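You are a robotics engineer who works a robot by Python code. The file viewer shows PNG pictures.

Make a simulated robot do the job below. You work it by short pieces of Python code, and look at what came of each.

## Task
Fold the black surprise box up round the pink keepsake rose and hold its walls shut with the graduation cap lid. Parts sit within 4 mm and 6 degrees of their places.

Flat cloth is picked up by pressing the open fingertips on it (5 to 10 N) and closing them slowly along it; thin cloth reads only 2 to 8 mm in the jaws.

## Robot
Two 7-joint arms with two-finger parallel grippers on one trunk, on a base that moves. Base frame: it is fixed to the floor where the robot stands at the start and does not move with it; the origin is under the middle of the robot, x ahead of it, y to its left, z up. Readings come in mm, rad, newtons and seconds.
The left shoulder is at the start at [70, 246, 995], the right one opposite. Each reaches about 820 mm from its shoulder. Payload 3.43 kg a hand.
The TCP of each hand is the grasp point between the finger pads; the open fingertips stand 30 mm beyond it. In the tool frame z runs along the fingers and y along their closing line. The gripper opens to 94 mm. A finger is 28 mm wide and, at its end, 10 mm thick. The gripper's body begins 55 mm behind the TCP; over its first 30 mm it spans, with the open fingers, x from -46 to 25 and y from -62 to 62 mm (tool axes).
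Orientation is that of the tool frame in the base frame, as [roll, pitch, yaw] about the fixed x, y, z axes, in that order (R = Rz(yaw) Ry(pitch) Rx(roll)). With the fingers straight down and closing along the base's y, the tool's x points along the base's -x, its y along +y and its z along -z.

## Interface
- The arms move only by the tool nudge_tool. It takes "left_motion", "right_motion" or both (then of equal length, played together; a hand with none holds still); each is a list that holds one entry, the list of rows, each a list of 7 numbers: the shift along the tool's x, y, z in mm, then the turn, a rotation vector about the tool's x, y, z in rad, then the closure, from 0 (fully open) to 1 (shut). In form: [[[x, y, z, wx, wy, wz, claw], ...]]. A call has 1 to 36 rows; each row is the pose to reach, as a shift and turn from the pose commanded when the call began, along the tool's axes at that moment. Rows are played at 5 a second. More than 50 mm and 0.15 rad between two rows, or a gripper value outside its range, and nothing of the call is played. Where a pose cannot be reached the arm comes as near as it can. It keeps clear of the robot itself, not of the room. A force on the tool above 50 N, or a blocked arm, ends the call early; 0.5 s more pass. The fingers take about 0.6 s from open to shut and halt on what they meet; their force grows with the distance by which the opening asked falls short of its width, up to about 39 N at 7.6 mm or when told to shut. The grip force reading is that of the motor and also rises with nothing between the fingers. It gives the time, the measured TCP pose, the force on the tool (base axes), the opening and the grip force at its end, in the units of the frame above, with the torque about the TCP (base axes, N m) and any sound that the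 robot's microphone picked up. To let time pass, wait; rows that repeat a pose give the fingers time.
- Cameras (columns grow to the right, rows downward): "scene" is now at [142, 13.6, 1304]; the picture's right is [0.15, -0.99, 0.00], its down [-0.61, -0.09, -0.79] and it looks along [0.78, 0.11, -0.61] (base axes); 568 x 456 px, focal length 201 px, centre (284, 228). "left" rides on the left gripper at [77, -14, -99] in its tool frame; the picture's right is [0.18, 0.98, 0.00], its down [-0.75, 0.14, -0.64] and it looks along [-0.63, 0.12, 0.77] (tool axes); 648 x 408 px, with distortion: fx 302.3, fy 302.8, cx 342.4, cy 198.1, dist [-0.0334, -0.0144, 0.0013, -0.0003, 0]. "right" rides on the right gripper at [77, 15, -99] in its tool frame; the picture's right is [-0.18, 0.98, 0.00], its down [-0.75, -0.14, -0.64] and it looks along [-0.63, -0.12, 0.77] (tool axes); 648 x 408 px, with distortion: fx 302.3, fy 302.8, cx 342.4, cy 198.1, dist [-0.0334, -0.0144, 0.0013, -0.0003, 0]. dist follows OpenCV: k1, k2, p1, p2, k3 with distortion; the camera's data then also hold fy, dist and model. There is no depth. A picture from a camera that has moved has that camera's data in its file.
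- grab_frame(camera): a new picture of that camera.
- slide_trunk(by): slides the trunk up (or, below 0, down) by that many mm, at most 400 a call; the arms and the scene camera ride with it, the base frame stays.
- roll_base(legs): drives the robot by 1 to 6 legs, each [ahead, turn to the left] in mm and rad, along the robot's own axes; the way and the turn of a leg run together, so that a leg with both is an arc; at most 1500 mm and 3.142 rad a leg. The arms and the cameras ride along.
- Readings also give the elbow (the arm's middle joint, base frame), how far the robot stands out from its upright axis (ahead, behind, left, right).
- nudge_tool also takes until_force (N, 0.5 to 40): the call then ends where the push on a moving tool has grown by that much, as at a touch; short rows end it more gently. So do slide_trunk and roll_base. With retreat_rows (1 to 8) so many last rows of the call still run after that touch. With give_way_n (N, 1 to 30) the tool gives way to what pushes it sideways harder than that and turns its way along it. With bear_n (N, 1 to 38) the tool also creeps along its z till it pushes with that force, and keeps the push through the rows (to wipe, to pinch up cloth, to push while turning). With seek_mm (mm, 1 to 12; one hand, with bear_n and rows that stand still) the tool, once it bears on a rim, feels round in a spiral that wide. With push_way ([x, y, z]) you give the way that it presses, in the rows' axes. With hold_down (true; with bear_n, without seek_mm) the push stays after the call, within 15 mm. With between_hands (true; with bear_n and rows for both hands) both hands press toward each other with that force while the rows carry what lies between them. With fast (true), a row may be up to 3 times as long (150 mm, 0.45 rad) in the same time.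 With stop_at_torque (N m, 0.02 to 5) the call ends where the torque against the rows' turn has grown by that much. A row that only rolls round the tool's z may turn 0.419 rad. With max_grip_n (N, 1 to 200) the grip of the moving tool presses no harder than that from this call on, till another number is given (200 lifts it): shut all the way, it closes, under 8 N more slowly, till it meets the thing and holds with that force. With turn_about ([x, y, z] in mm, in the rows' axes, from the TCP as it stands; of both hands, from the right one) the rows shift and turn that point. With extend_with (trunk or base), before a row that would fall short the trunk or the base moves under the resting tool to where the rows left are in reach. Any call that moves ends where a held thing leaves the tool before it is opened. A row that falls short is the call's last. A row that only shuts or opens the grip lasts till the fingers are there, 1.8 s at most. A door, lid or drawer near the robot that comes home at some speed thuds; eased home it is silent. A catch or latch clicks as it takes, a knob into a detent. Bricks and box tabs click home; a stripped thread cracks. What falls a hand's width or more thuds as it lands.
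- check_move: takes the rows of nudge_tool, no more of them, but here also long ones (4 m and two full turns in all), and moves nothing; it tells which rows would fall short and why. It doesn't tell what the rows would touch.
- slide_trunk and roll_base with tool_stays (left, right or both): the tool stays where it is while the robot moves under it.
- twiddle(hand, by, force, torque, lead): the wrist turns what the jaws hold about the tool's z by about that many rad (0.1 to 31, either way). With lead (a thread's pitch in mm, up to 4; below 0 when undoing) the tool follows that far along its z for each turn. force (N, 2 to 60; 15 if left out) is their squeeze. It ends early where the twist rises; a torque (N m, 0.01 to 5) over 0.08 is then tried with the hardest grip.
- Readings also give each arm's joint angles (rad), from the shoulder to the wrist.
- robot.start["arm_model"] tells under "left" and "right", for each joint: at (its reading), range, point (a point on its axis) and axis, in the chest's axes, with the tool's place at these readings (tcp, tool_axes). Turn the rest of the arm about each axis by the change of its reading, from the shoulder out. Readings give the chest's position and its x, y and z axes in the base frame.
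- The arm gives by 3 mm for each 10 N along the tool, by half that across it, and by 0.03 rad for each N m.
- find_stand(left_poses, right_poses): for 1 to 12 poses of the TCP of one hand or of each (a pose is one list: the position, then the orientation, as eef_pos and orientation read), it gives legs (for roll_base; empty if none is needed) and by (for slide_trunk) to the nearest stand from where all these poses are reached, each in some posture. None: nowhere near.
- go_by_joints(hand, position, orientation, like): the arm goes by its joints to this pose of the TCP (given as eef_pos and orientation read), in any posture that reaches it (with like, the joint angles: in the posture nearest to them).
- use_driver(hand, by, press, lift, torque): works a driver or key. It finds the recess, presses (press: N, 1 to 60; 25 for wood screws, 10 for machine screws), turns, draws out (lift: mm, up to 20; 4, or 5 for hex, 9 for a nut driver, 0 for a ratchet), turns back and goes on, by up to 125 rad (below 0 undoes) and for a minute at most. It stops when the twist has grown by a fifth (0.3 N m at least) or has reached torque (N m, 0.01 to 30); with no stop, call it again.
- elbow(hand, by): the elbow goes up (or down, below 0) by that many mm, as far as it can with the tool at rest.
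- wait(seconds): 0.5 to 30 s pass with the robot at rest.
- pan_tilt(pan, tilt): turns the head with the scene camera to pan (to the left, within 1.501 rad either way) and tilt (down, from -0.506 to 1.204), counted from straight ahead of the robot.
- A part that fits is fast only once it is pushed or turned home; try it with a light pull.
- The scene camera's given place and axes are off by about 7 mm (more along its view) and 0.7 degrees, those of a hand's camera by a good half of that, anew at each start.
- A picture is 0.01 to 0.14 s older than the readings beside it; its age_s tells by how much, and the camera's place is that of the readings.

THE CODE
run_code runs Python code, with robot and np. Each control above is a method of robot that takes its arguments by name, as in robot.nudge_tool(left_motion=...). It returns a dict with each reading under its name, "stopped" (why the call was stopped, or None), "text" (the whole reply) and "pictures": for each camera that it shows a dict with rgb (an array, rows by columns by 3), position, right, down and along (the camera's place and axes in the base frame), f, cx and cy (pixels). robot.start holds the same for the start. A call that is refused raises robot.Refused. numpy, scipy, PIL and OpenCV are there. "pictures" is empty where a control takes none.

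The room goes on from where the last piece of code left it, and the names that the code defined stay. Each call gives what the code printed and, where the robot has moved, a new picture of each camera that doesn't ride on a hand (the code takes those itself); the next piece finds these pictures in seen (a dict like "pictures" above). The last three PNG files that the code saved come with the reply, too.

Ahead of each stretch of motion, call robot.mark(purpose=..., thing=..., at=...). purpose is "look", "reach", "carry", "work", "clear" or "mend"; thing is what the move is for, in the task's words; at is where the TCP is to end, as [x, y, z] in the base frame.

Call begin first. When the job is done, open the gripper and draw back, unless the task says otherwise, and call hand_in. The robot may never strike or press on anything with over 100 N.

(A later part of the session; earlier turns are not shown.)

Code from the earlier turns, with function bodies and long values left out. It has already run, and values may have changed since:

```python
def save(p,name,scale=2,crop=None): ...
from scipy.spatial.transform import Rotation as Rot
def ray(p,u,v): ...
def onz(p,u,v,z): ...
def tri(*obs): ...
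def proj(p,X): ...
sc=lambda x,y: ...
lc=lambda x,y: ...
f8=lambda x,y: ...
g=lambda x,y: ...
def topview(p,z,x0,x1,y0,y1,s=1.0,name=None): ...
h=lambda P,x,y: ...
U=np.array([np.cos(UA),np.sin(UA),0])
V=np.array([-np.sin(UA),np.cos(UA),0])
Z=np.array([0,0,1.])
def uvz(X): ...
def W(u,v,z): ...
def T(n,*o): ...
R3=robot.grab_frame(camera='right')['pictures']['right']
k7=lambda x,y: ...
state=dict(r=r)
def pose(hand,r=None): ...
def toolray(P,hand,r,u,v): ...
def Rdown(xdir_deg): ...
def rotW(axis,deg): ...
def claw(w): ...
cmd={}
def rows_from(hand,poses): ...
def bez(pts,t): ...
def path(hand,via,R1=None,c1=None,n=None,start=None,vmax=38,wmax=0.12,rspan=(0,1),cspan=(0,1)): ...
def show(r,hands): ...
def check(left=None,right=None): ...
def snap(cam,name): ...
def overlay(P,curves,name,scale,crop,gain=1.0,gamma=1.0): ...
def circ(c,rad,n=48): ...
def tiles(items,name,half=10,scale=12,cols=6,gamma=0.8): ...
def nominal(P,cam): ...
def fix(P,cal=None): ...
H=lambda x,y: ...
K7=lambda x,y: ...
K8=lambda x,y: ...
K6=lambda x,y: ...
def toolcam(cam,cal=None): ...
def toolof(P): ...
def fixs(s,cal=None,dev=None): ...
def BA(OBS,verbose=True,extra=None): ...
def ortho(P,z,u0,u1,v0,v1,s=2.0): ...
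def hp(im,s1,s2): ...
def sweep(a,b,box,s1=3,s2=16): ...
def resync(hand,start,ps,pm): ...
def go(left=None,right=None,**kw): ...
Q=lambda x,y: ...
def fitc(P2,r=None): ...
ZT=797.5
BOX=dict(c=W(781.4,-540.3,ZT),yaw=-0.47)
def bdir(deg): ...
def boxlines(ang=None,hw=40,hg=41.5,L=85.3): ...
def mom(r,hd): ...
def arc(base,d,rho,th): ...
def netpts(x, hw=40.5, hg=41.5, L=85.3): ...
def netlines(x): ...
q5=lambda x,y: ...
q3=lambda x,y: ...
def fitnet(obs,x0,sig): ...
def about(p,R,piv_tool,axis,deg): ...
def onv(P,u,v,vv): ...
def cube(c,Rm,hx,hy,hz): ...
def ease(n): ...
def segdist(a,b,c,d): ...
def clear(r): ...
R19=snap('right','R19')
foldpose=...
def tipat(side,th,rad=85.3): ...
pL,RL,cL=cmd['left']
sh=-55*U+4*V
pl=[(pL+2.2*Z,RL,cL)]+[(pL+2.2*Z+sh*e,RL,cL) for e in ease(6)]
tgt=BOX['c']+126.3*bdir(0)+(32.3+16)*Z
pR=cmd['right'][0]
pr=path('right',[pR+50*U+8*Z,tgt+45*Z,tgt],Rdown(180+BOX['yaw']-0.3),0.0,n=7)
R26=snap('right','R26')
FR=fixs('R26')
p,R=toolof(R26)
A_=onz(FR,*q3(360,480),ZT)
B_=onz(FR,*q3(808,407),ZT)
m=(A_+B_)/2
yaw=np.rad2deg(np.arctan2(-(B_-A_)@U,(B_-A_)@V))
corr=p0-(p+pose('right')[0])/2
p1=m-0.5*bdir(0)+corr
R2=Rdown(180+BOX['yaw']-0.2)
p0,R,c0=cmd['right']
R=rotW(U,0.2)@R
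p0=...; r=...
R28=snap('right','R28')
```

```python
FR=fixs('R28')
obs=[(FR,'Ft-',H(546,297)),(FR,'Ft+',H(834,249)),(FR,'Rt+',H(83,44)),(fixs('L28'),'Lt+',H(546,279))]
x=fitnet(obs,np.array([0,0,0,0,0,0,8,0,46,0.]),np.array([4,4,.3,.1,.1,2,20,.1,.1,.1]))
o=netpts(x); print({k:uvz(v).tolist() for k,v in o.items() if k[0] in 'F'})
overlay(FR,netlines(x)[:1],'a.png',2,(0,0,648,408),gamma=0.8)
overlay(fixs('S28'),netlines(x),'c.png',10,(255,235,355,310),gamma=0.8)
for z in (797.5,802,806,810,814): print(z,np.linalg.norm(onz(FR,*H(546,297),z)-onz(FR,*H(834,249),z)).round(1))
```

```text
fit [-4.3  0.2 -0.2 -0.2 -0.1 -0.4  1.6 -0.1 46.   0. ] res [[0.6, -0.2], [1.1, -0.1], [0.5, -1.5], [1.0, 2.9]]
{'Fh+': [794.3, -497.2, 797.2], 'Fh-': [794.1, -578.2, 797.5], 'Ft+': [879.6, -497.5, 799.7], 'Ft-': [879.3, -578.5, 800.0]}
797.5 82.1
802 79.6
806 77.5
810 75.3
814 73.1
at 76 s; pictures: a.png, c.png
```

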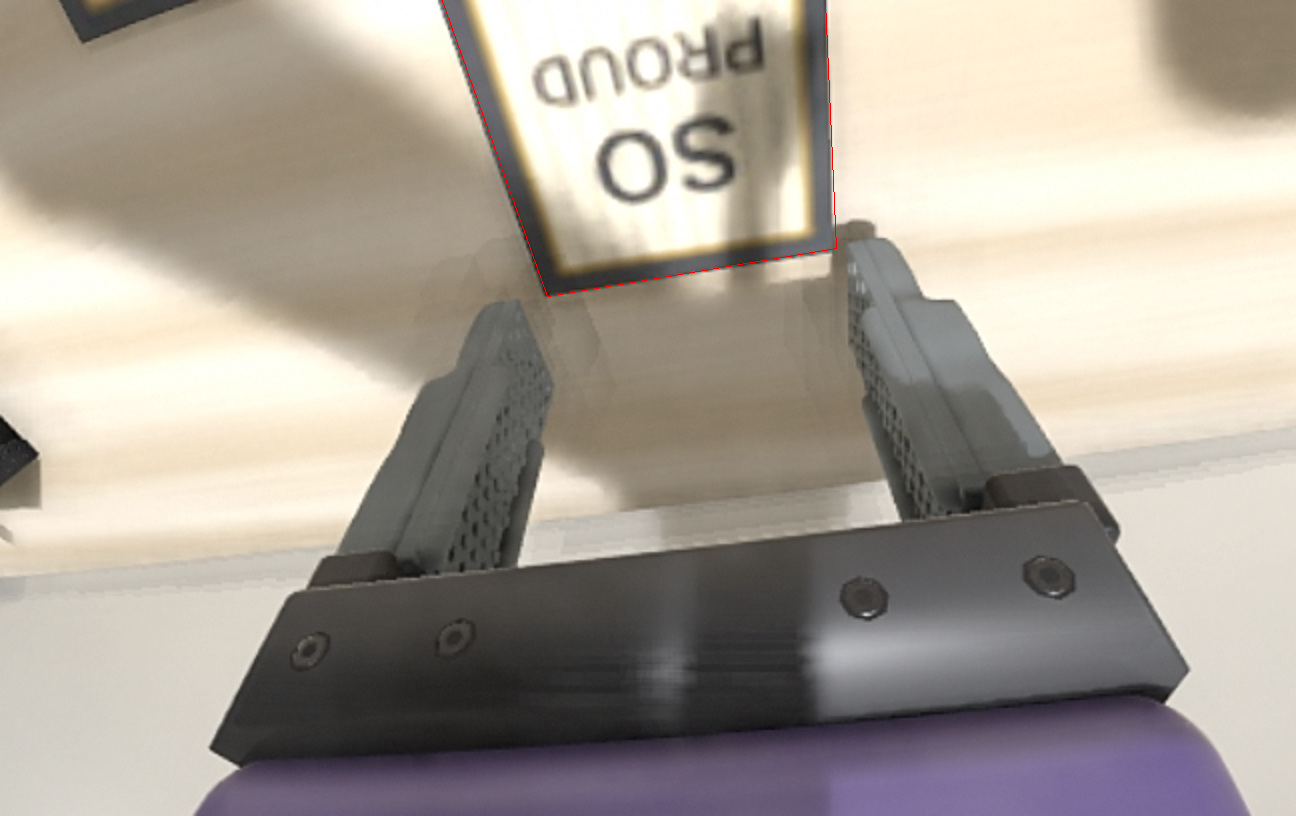

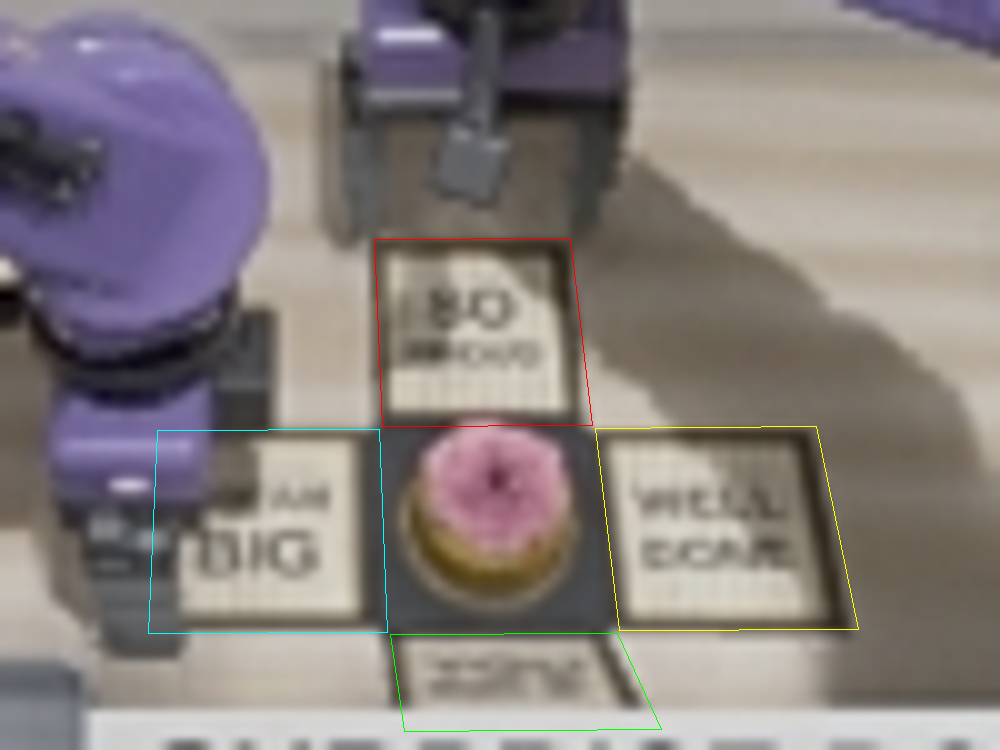

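```python
m=(onz(FR,*H(546,297),ZT+.5)+onz(FR,*H(834,249),ZT+.5))/2; m[2]=ZT; print(uvz(m))
BOX['yaw']=0.0; BOX['c']=m-126.8*bdir(0)
cmd['right']=[(pose('right')[0]+toolof(R28)[0])/2,Rot.from_matrix([pose('right')[1],toolof(R28)[1]]).mean().as_matrix(),claw(77)]
pL,RL,cL=cmd['left']; pLh=pL.copy(); pL1=pL.copy(); pL1[2]=830.0
pl=[(*about(pL1,RL,(0,-45,32),V,-a),cL) for a in (0.5,1.4,2.2,2.2)]
p1=m-3*bdir(0); p1[2]=832.0; R2=Rdown(180+BOX['yaw']-0.2); pR=cmd['right'][0]
robot.mark(purpose="mend",thing="far wall of the black surprise box",at=list(p1))
pr=[(pR,R2,claw(93)),(p1+14*Z,R2,claw(93)),(p1+5*Z,R2,claw(93)),(p1,R2,claw(93))]
r=go(left=pl,right=pr)
R29=snap('right','R29'); FR=fixs('R29'); p,R=toolof(R29); print(uvz(p))
overlay(FR,[boxlines(dict(F=a),40.5)[0] for a in (0,4.3)],'a.png',3,(150,0,550,300),gamma=0.8)
```

```text
[ 880.4 -538.7  797.5]
left uvz [ 751.4 -412.2  831.9] err [ 0.9 -0.7  0.2] rot err [-0.08  0.13  0.07] F [-0.2  0.   0.3] w 80.7 gf 10.4 elb [ 611.  -225.4 1264.8] q [1.911, 0.005, 0.595, 1.522, -0.798, -0.801, -0.286]
right uvz [ 876.2 -538.   830.3] err [-1.3  0.7 -1.7] rot err [-0.26  0.31  0.36] F [-1.4  0.2 -0.3] w 92.7 gf 0.0 elb [ 613.9 -683.  1175.4] q [1.583, 0.009, 0.764, 0.787, -0.585, -1.232, 0.922]
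stopped None ["left joints allow a turn about the tool's z of: [2.967, -2.269]", "right joints allow a turn about the tool's z of: [2.269, -4.014]"] chest z 1192.0 t 77.4
[ 876.4 -538.9  831. ]
at 77 s; pictures: scene, a.png
```

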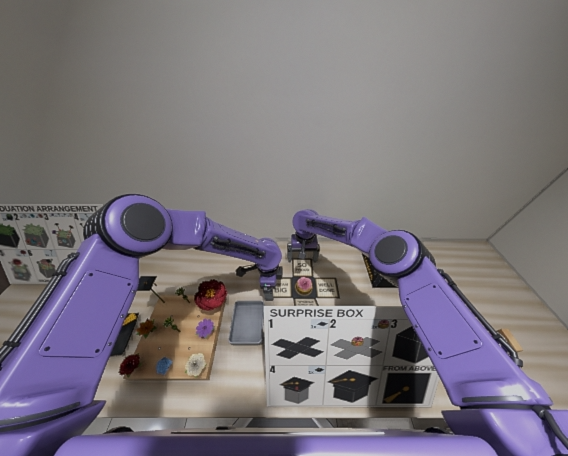

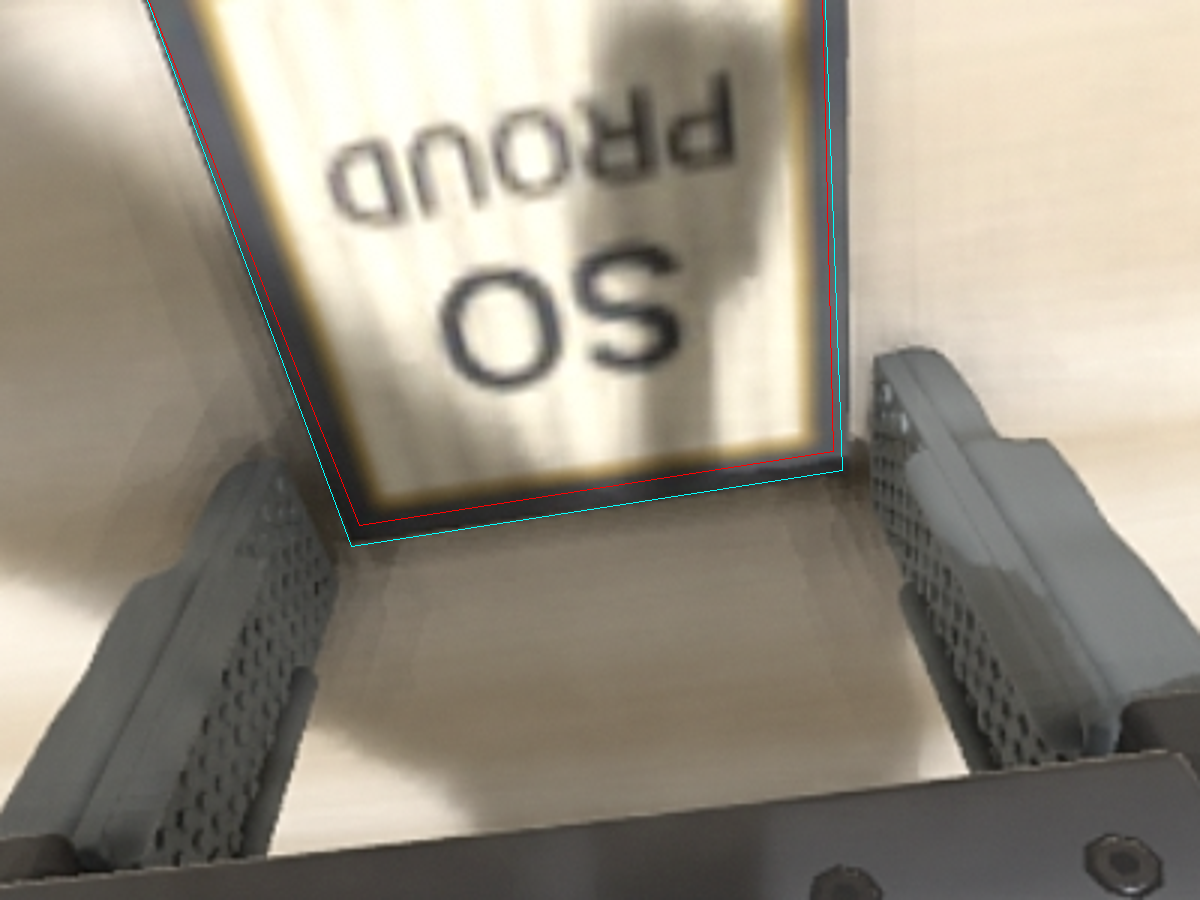

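```python
p0,R,c0=cmd['right']; p0=p0+0.6*V
r=go(right=[(p0,R,claw(w)) for w in (87,82,77,77)],max_grip_n=5)
offF=p0-tipat('F',4.0)
robot.mark(purpose="work",thing="far wall of the black surprise box",at=list(tipat('F',106)+offF))
pr=[(tipat('F',th,85.3-s)+offF,R,claw(77)) for th,s in ((4.5,0),(6,0),(10,0),(16,.2),(23,.4),(31,.6),(39,.8),(47,1),(55,1.2),(60,1.3))]
pLh[2]=828.8
pl=[(*about(pL1,RL,(0,-45,32),V,-1.0),cL),(pL1,RL,cL),(pLh,RL,cL)]
r=go(left=pl); 
r=go(right=pr)
print(mom(r,'right'),r['left_contact_force'],r['left_grip_width'])
R30=snap('right','R30'); L30=snap('left','L30'); S30=snap('scene','S30'); print(uvz(toolof(R30)[0]))
overlay(fixs('R30'),boxlines(dict(N=46,F=60),40.5)[:1],'a.png',2,(0,0,648,408),gamma=0.8)
overlay(fixs('L30'),boxlines(dict(N=46,F=60),40.5),'b.png',2,(0,0,648,408),gamma=0.8)
```

```text
right uvz [ 877.5 -537.8  831.9] err [ 0.1  0.3 -0.1] rot err [-0.26  0.31  0.36] F [ 0.6  0.4 -0.5] w 80.8 gf 4.4 elb [ 615.9 -682.3 1172.8] q [1.58, 0.003, 0.764, 0.778, -0.581, -1.236, 0.92]
stopped None ["right joints allow a turn about the tool's z of: [2.269, -4.014]"] chest z 1192.0 t 79.3
left uvz [ 753.9 -411.4  829. ] err [2.1 0.1 0.2] rot err [-0.09 -0.1   0.01] F [-0.3  0.1  3.1] w 80.7 gf 10.4 elb [ 613.1 -219.7 1259. ] q [1.881, 0.019, 0.616, 1.484, -0.754, -0.853, -0.325]
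stopped None ["left joints allow a turn about the tool's z of: [2.967, -2.443]"] chest z 1192.1 t 80.2
right uvz [ 835.1 -536.6  899.5] err [0.7 1.5 0.7] rot err [0.25 0.31 0.18] F [1.5 0.9 0.5] w 80.9 gf 5.1 elb [ 609.9 -720.9 1255.1] q [1.862, 0.143, 0.749, 1.234, -0.621, -1.168, 1.084]
stopped None ["right joints allow a turn about the tool's z of: [0.873, -4.363]"] chest z 1194.8 t 82.5
[149.3 -30.1 -30. ] [-2.1, -0.4, 5.5] 80.7
[ 834.6 -537.7  898.9]
at 83 s; pictures: scene, a.png, b.png
```

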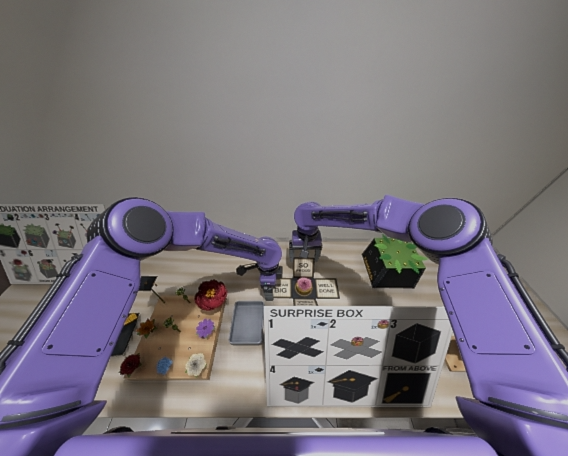

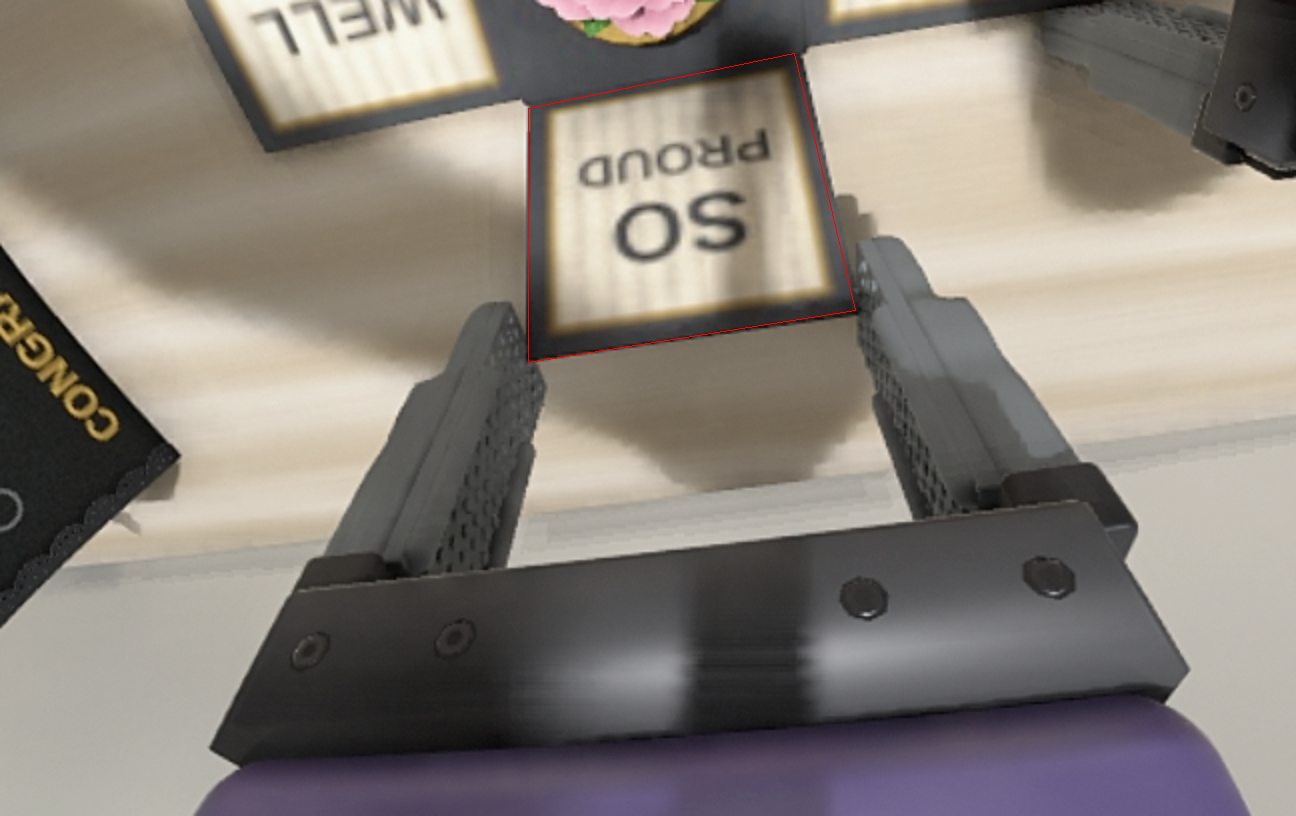

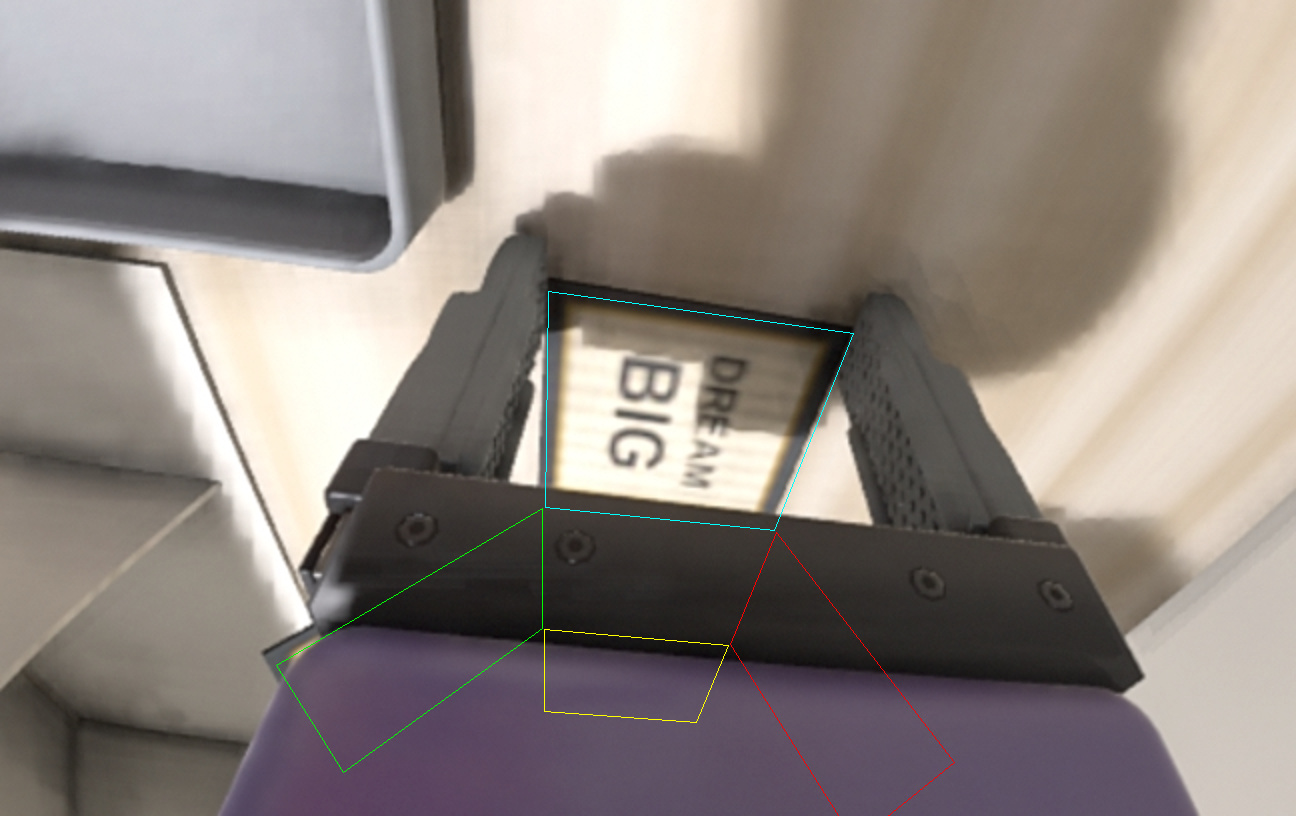

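```python
pr=[(tipat('F',th,85.3-s)+offF,R,claw(77)) for th,s in ((66,1.6),(74,2),(83,2.2),(92,2.3),(100,2.3),(105,2.3),(107,2.3))]
print(check(right=pr))
r=go(right=pr); print(mom(r,'right'),r['left_contact_force'],r['left_grip_width'])
R31=snap('right','R31')
for i in range(4):
    r=robot.wait(seconds=4); state['r']=r; print(uvz(r['right_mean force']) if False else (np.array(r['right_mean force'])@np.stack([U,V,Z],1)).round(2),(np.array(r['left_mean force'])@np.stack([U,V,Z],1)).round(2))
R32=snap('right','R32')
overlay(fixs('R32'),boxlines(dict(N=46,F=107),40.5),'a.png',2,(0,0,648,408),gamma=0.8)
```

```text
every row is in reach
right uvz [ 766.4 -536.1  907.2] err [-1.7  1.9  1.8] rot err [0.12 0.29 0.18] F [ 0.8  0.9 -0.4] w 80.8 gf 4.6 elb [ 595.8 -741.1 1298.5] q [2.025, 0.202, 0.693, 1.588, -0.714, -1.021, 1.223]
stopped None ["right joints allow a turn about the tool's z of: [0.698, -4.363]"] chest z 1191.7 t 84.4
[ 96.2 -54.2 -60. ] [-1.2, -0.7, 3.2] 80.7
[0.38 0.53 0.15] [-0.74  0.18  3.63]
[0.38 0.5  0.04] [-0.75  0.06  3.51]
[ 0.3   0.5  -0.16] [-0.8  0.1  3.6]
[ 0.29  0.61 -0.13] [-0.73  0.08  3.59]
at 100 s; pictures: scene, a.png
```

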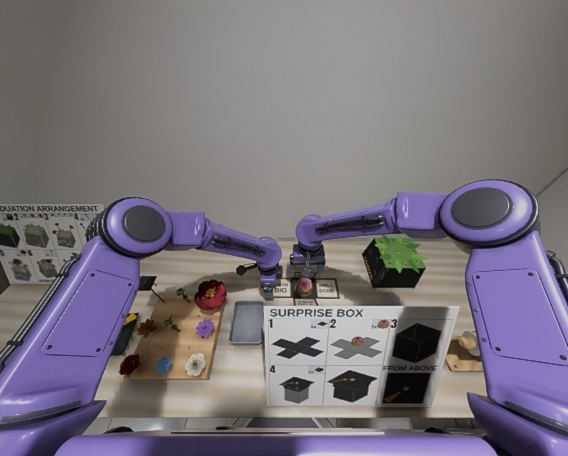

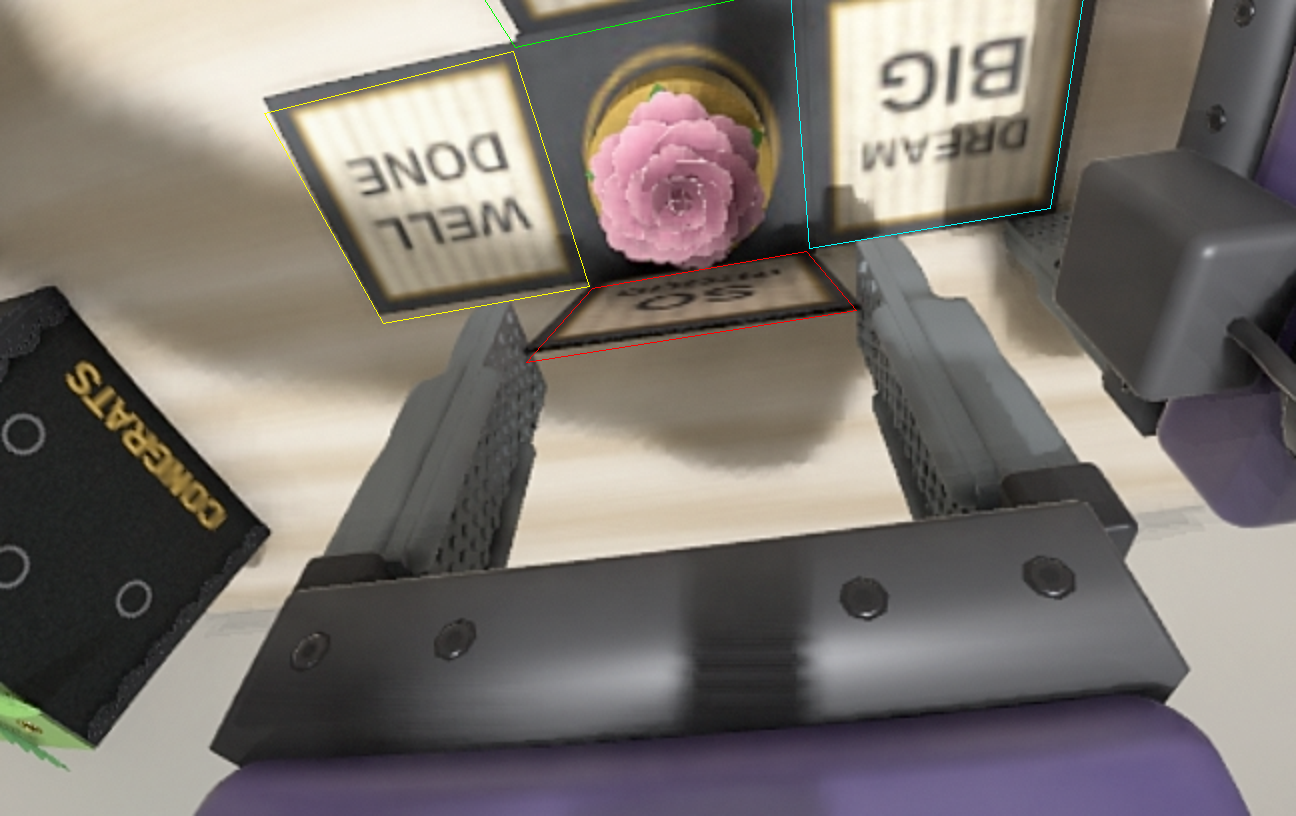

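```python
pr=[(tipat('F',th,85.3-s)+offF,R,claw(77)) for th,s in ((104,2.5),(98,2.6),(91,2.6),(85,2.6),(82,2.6))]
r=go(right=pr)
R33=snap('right','R33')
p0=cmd['right'][0]
r=go(right=[(p0,R,claw(90))]*2)
R34=snap('right','R34'); L34=snap('left','L34'); S34=snap('scene','S34')
overlay(fixs('R33'),boxlines(dict(N=46,F=82),40.5),'a.png',2,(0,0,648,408),gamma=0.8)
overlay(fixs('R34'),[boxlines(dict(F=a),40.5)[0] for a in (40,50,60,70)],'b.png',3,(150,0,550,300),gamma=0.8)
overlay(fixs('L34'),boxlines(dict(N=46,F=50),40.5),'c.png',2,(0,0,648,408),gamma=0.8)
```

```text
right uvz [ 804.4 -537.6  908. ] err [0.5 0.4 0.1] rot err [-0.2   0.35  0.58] F [ 0.1 -0.1  0.3] w 80.9 gf 4.8 elb [ 604.3 -736.8 1278.7] q [1.948, 0.183, 0.731, 1.408, -0.658, -1.119, 1.148]
stopped None ["right joints allow a turn about the tool's z of: [0.524, -4.538]"] chest z 1192.1 t 101.7
right uvz [ 804.1 -537.7  908.1] err [0.2 0.4 0.2] rot err [-0.22  0.26  0.01] F [-1.4 -1.   0. ] w 89.9 gf 0.0 elb [ 602.6 -733.1 1278. ] q [1.951, 0.182, 0.728, 1.412, -0.658, -1.115, 1.157]
stopped None ["right joints allow a turn about the tool's z of: [0.524, -4.538]"] chest z 1192.1 t 102.4
at 102 s; pictures: scene, a.png, b.png, c.png
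```

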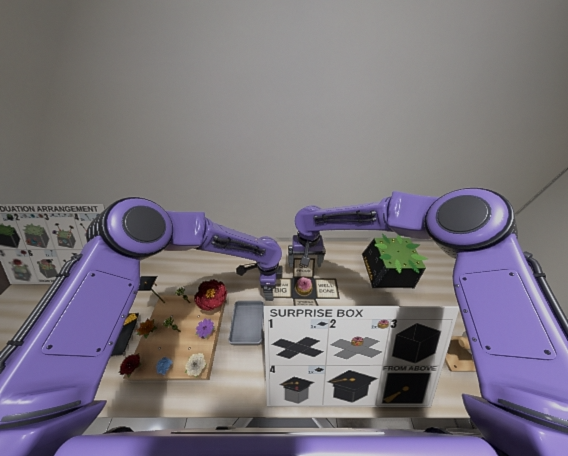

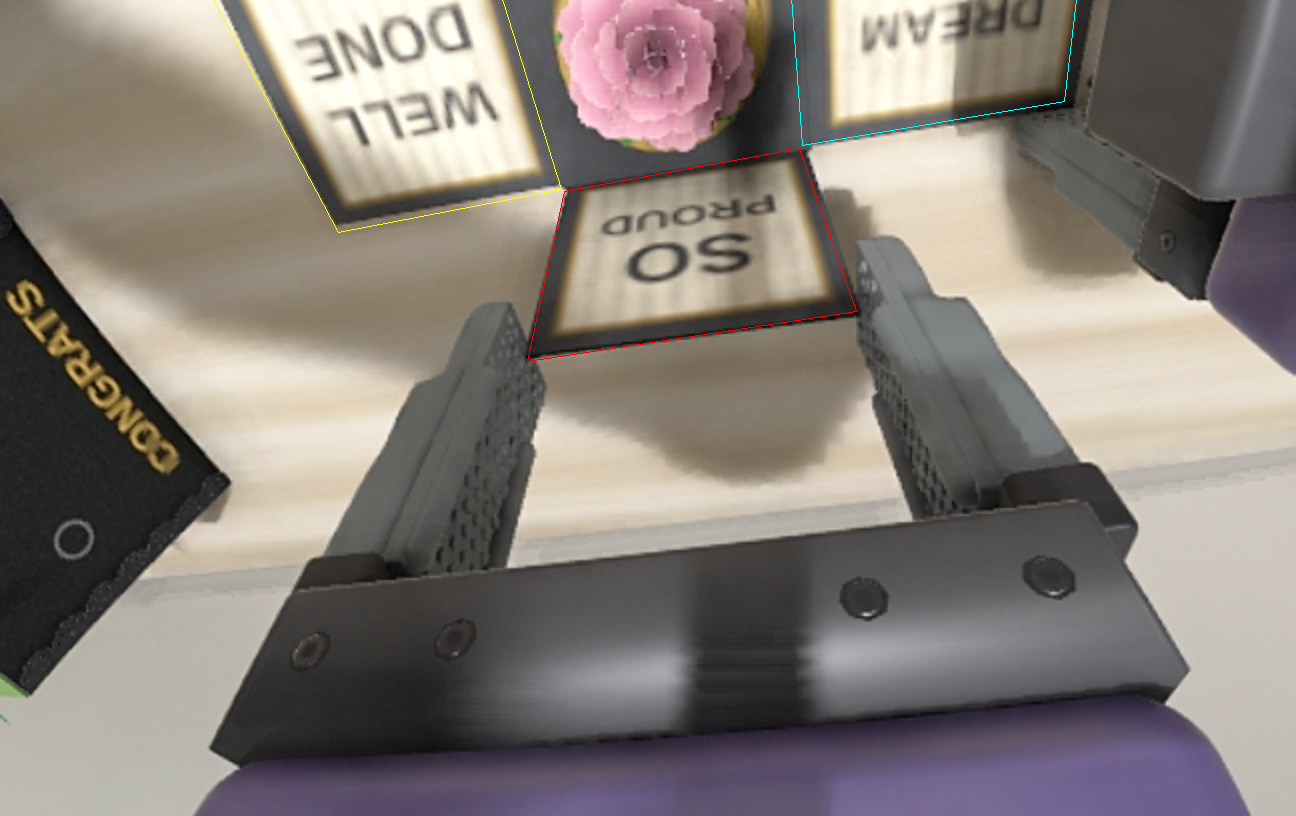

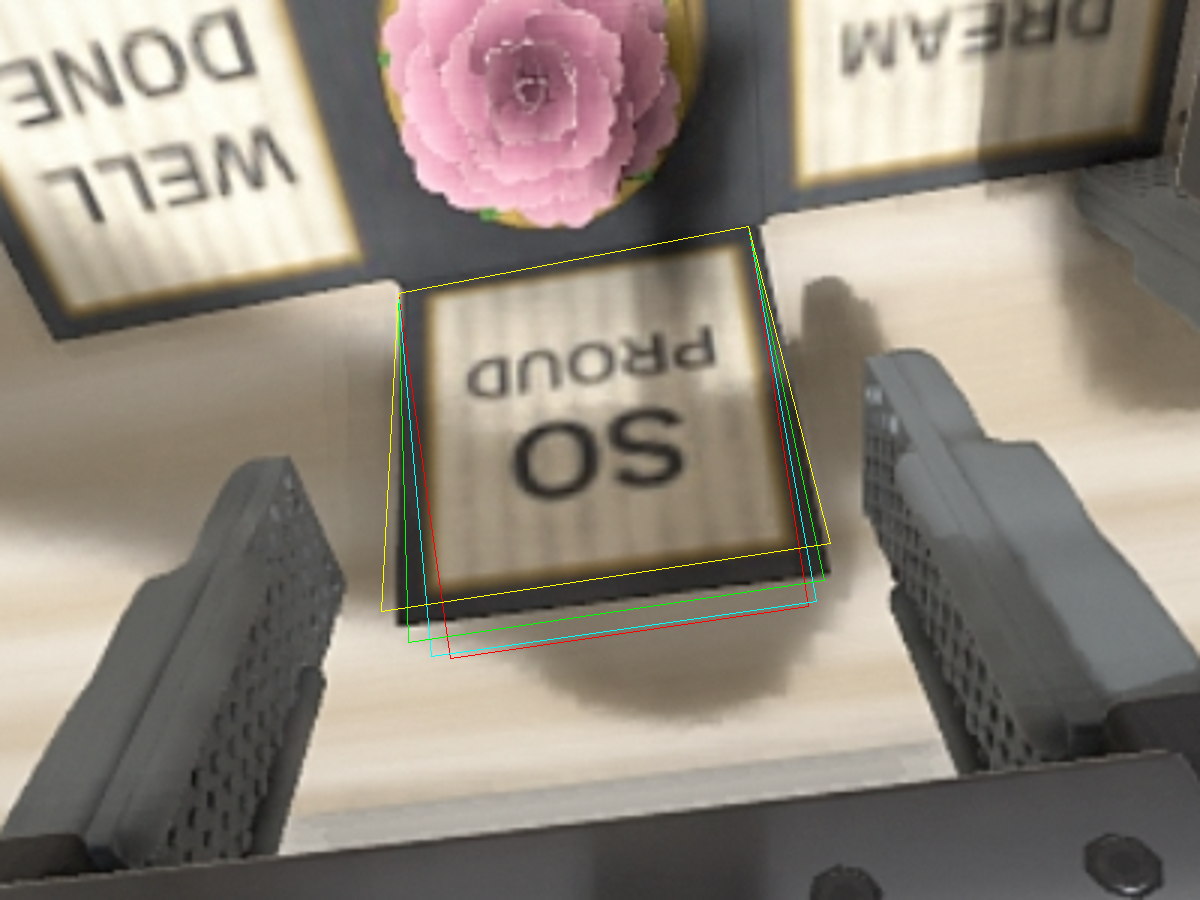

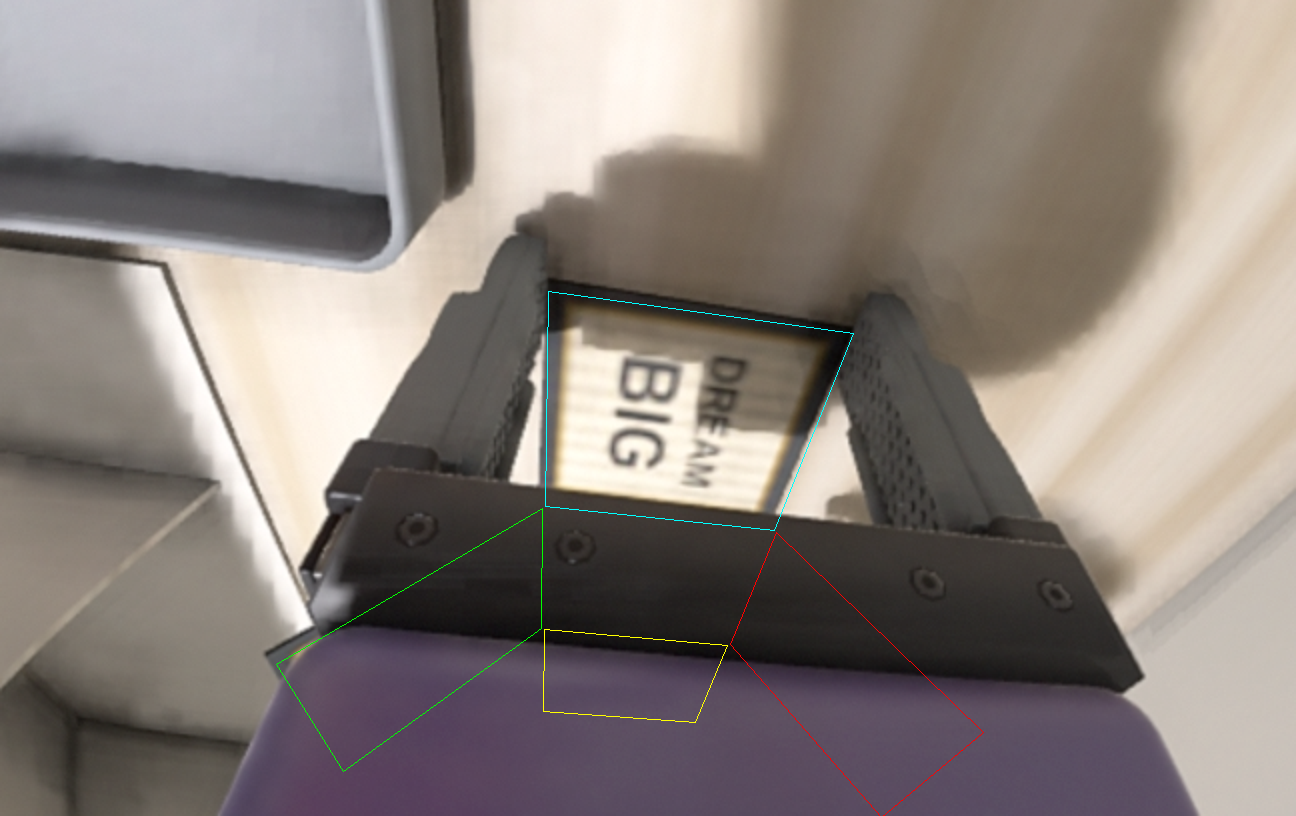

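```python
FR=fixs('R34')
obs=[(FR,'Ft-',q3(395,626)),(FR,'Ft+',q3(832,572)),(FR,'Rt+',q3(55,341)),(FR,'Fh-',q3(399,287)),(FR,'Fh+',q3(757,224))]
x=fitnet(obs,np.array([0,0,0,0,0,0,60,0,46,0.]),np.array([4,4,.5,.1,.1,2,20,.1,.1,.1]))
def vert(P,u,v,X0):
    o,d=ray(P,u,v); t=((X0-o)[:2]@d[:2])/(d[:2]@d[:2]); return o+t*d
g0=onz(fixs('R19'),*H(220,308),ZT); print(uvz(g0),uvz(vert(fixs('R19'),*H(30,524),g0)))
T('leafA',(fixs('R19'),*H(219,666)),(fixs('R3'),*H(521,333)))
T('leafB',(fixs('R19'),*H(212,722)),(fixs('R3'),*H(545,388)))
T('leafC',(fixs('R3'),*H(436,275)),(fixs('S18'),100+897/3-.5,60+640/3-.5))
save(R3,'a.png',6,(155,95,305,235)); save(R19,'b.png',5,(0,140,190,380))
```

```text
fit [-1.1  2.5  0.7 -0.  -0.  -1.5 63.9  0.  46.  -0. ] res [[0.4, 0.0], [-0.6, -0.5], [0.3, 0.3], [0.6, -0.9], [-0.6, 0.6]]
[ 749.1 -788.9  797.5] [ 754.6 -786.5  922.8]
leafA [1115.1 -178.   925.3] [22.8, 22.8] uvz [ 816.8 -779.7  925.3]
leafB [1140.  -161.2  941.9] [7.4, 7.4] uvz [ 846.8 -780.   941.9]
leafC [1083.3 -268.5  918. ] [0.9, 0.9] uvz [ 739.2 -836.2  918. ]
at 102 s; pictures: a.png, b.png
```

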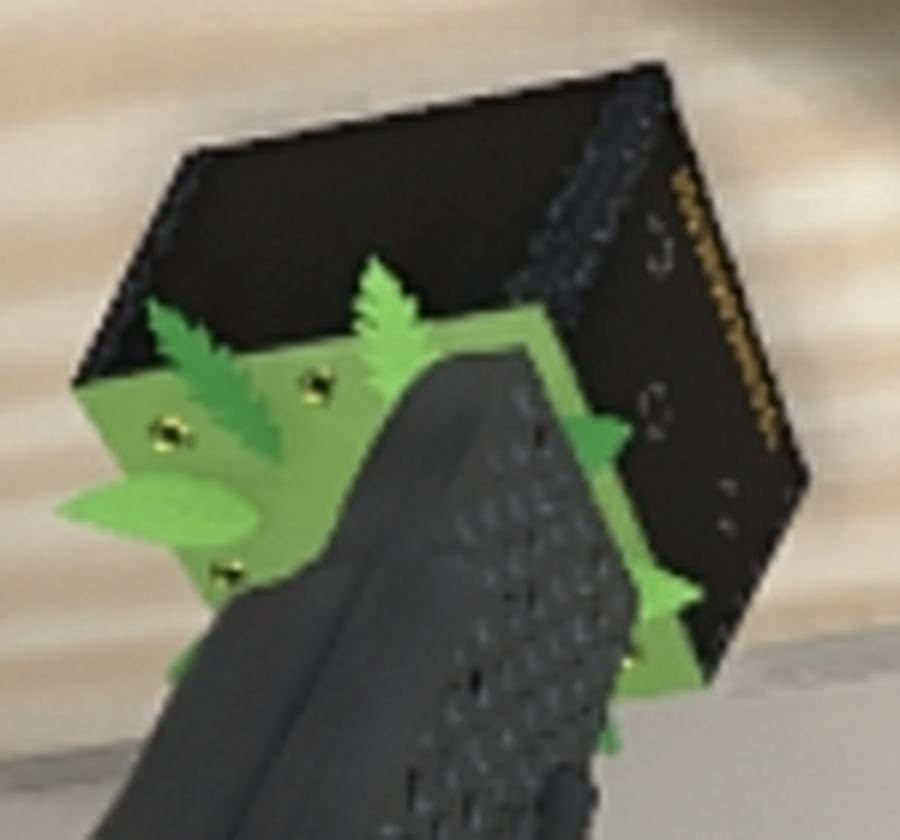

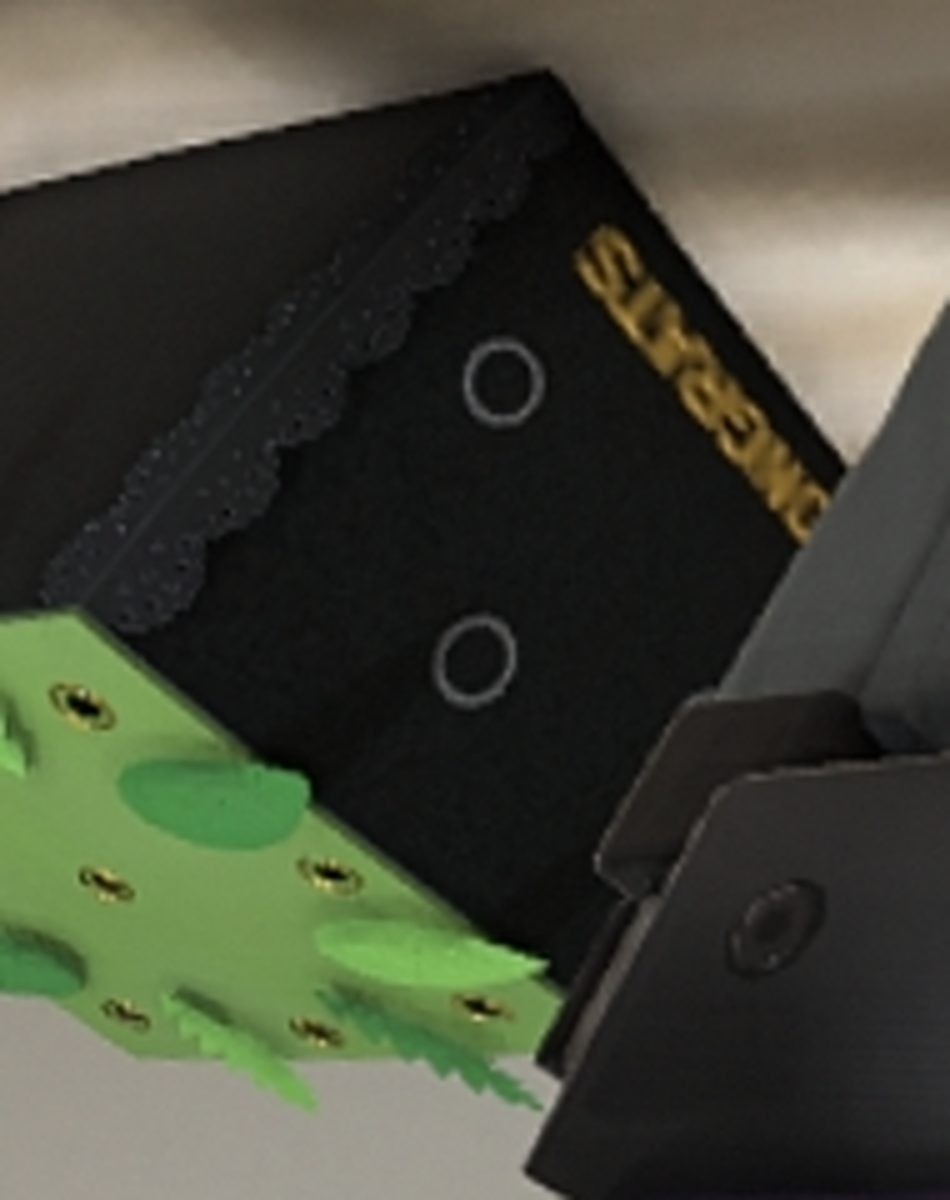

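```python
BOX['c']=BOX['c']+x[0]*U+x[1]*V; BOX['yaw']+=x[5]
R=Rdown(180+BOX['yaw']-0.2); off=25.5*Z
p1=tipat('F',64)+off
pr=path('right',[p1],R,claw(90),n=3)+[(p1,R,claw(w)) for w in (83,77,77)]
r=go(right=pr,max_grip_n=4)
pr=[(tipat('F',th,84.8)+off,R,claw(77)) for th in (66,70,74,75.5)]
r=go(right=pr)
R35=snap('right','R35')
r=go(right=[(pr[-1][0],R,claw(90))]*2)
R36=snap('right','R36')
overlay(fixs('R35'),[boxlines(dict(F=a),40.5)[0] for a in (64,70,75)],'a.png',3,(150,0,550,300),gamma=0.8)
overlay(fixs('R36'),[boxlines(dict(F=a),40.5)[0] for a in (64,70,75)],'b.png',3,(150,0,550,300),gamma=0.8)
```

```text
right uvz [ 830.4 -537.5  899.5] err [-1.1  0.8 -0.2] rot err [0.02 0.01 0.3 ] F [0.3 0.2 0.5] w 81.1 gf 2.9 elb [ 608.1 -722.8 1261.1] q [1.88, 0.14, 0.731, 1.257, -0.616, -1.154, 1.11]
stopped None ["right joints allow a turn about the tool's z of: [0.873, -4.363]"] chest z 1192.1 t 104.7
right uvz [ 814.  -537.1  904.8] err [-1.3  0.8 -0.3] rot err [-0.08 -0.05  0.12] F [ 0.2  1.8 -0.6] w 81.1 gf 3.7 elb [ 605.6 -730.5 1270.5] q [1.93, 0.168, 0.73, 1.358, -0.642, -1.129, 1.155]
stopped None ["right joints allow a turn about the tool's z of: [0.524, -4.538]"] chest z 1192.3 t 106.0
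right uvz [ 813.6 -537.1  904.9] err [-1.7  0.8 -0.2] rot err [-0.08 -0.05  0.12] F [-0.  -0.6  0.2] w 90.0 gf 0.0 elb [ 605.6 -730.5 1270.5] q [1.932, 0.168, 0.73, 1.36, -0.642, -1.129, 1.157]
stopped None ["right joints allow a turn about the tool's z of: [0.524, -4.538]"] chest z 1192.2 t 106.8
at 107 s; pictures: scene, a.png, b.png
```

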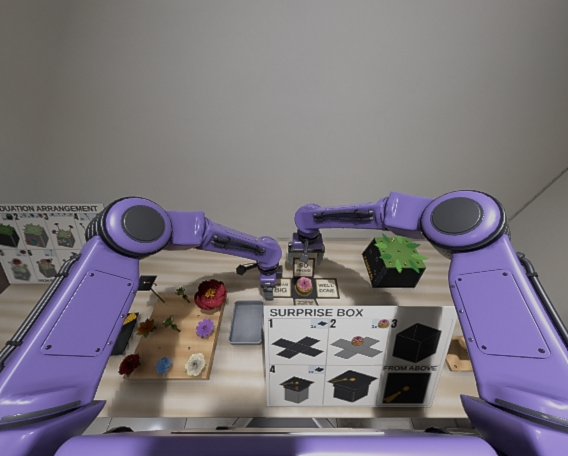

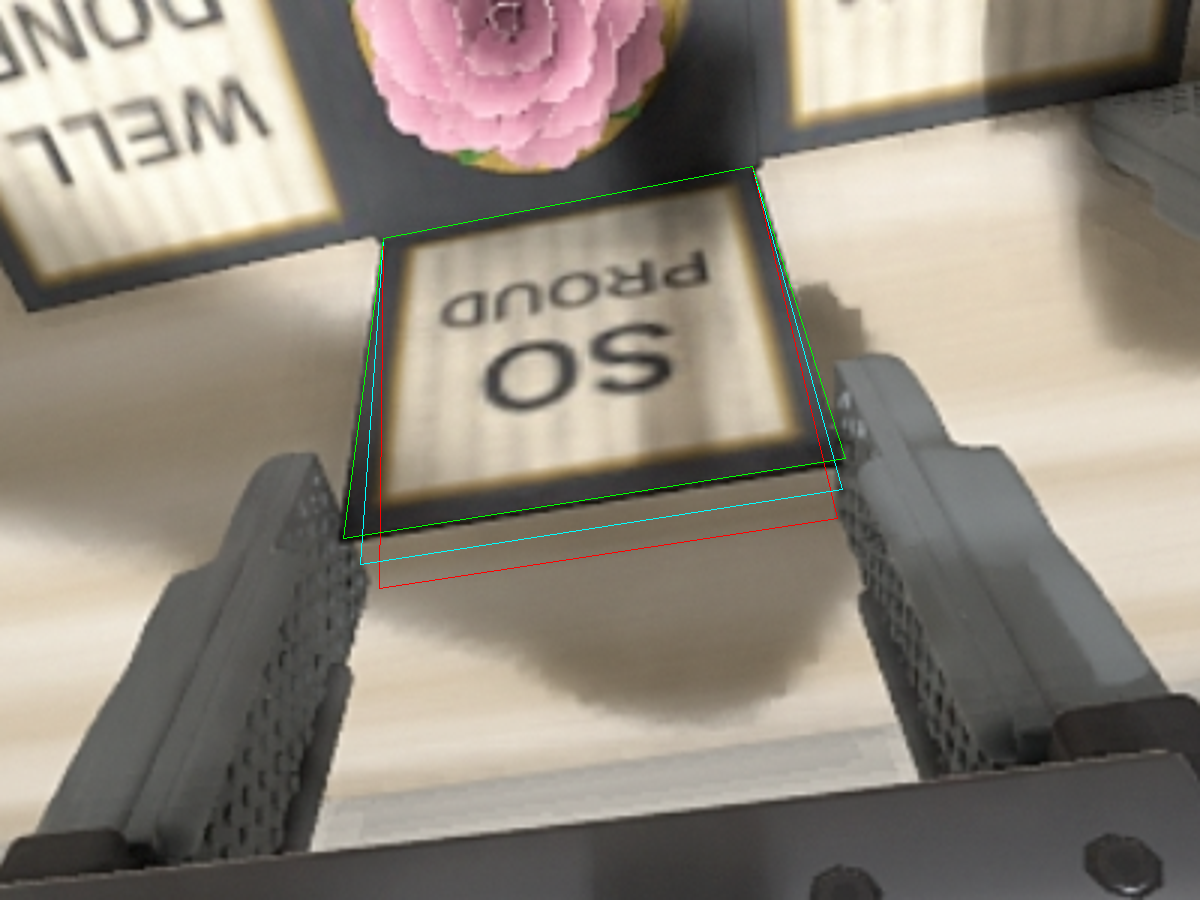

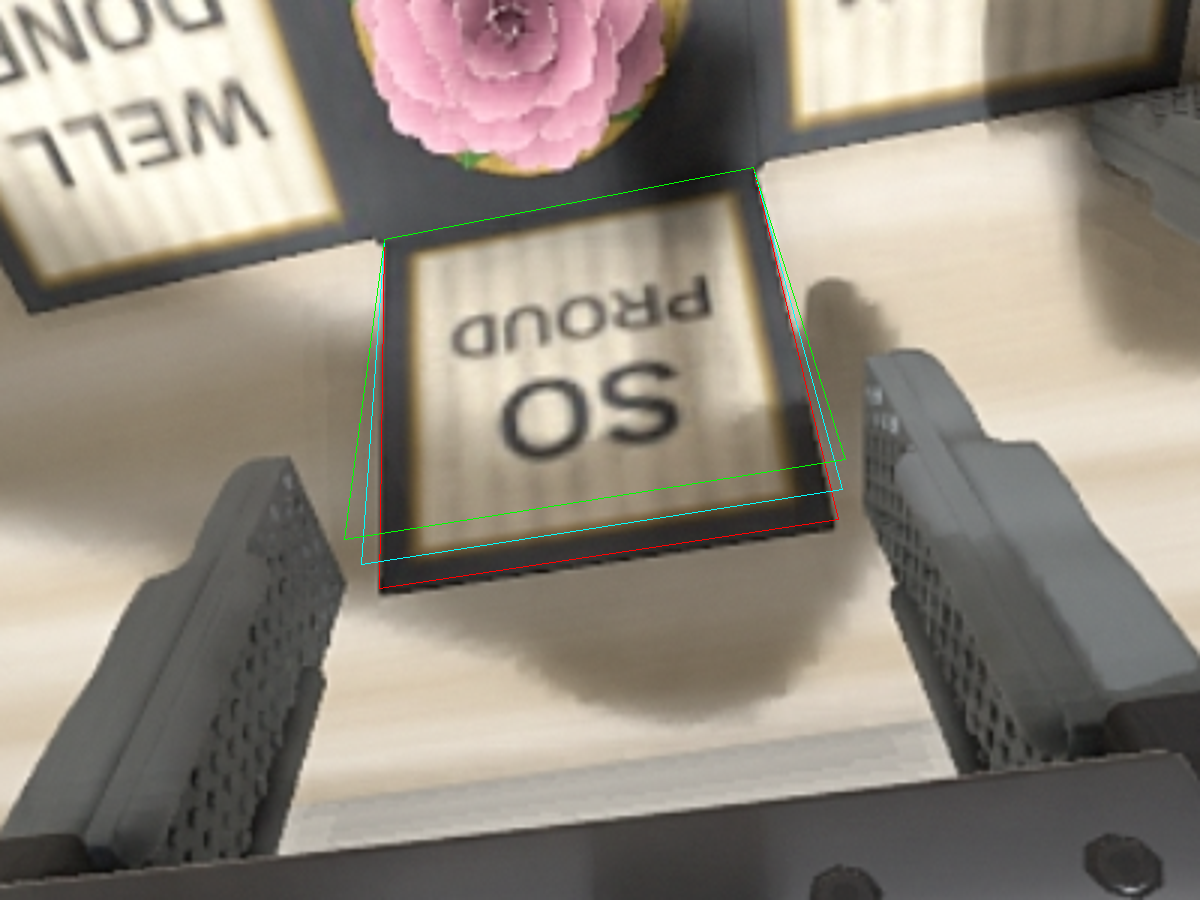

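```python
M=np.stack([U,V,Z],1)
def meanF(hd,s):
    r=robot.wait(seconds=s); state['r']=r; return np.array(r[hd+'_mean force'])@M
f0=meanF('right',4); print('free',f0.round(2))
p1=tipat('F',63.5)+off
pr=path('right',[p1],R,claw(90),n=2)+[(p1,R,claw(w)) for w in (83,77,77)]
r=go(right=pr,max_grip_n=4)
pr=[(tipat('F',th,84.6)+off,R,claw(77)) for th in (67,74,83,92,100,105,107)]
r=go(right=pr)
R37=snap('right','R37')
nrm=np.array([np.sin(np.deg2rad(107)),0,-np.cos(np.deg2rad(107))])
for s in (5,5,10,10,15,15):
    f=meanF('right',s)-f0; print(s,f.round(2),(f@nrm).round(2))
overlay(fixs('R37'),boxlines(dict(F=107,N=46),40.5),'a.png',3,(150,0,550,300),gamma=0.8)
```

```text
free [-0.08  0.07 -0.04]
right uvz [ 832.5 -537.4  900.4] err [0.4 1.  1.1] rot err [-0.01 -0.15  0.12] F [ 1.3 -0.4 -0.1] w 81.0 gf 5.4 elb [ 607.3 -720.5 1259. ] q [1.883, 0.141, 0.733, 1.258, -0.618, -1.155, 1.115]
stopped None ["right joints allow a turn about the tool's z of: [0.873, -4.363]"] chest z 1192.2 t 112.7
right uvz [ 769.3 -535.2  903.6] err [-0.1  1.5 -0.3] rot err [ 0.17 -0.09 -0.05] F [0.5 0.7 0.4] w 81.0 gf 5.8 elb [ 593.7 -737.5 1300.7] q [2.023, 0.194, 0.688, 1.581, -0.719, -1.011, 1.251]
stopped None ["right joints allow a turn about the tool's z of: [0.524, -4.363]"] chest z 1192.8 t 114.5
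5 [ 0.54  0.19 -0.11] 0.49
5 [ 0.49  0.16 -0.07] 0.45
10 [ 0.56  0.32 -0.22] 0.47
10 [ 0.52  0.27 -0.17] 0.45
15 [ 0.43  0.26 -0.18] 0.36
15 [ 0.43  0.2  -0.21] 0.35
at 175 s; pictures: scene, a.png
```

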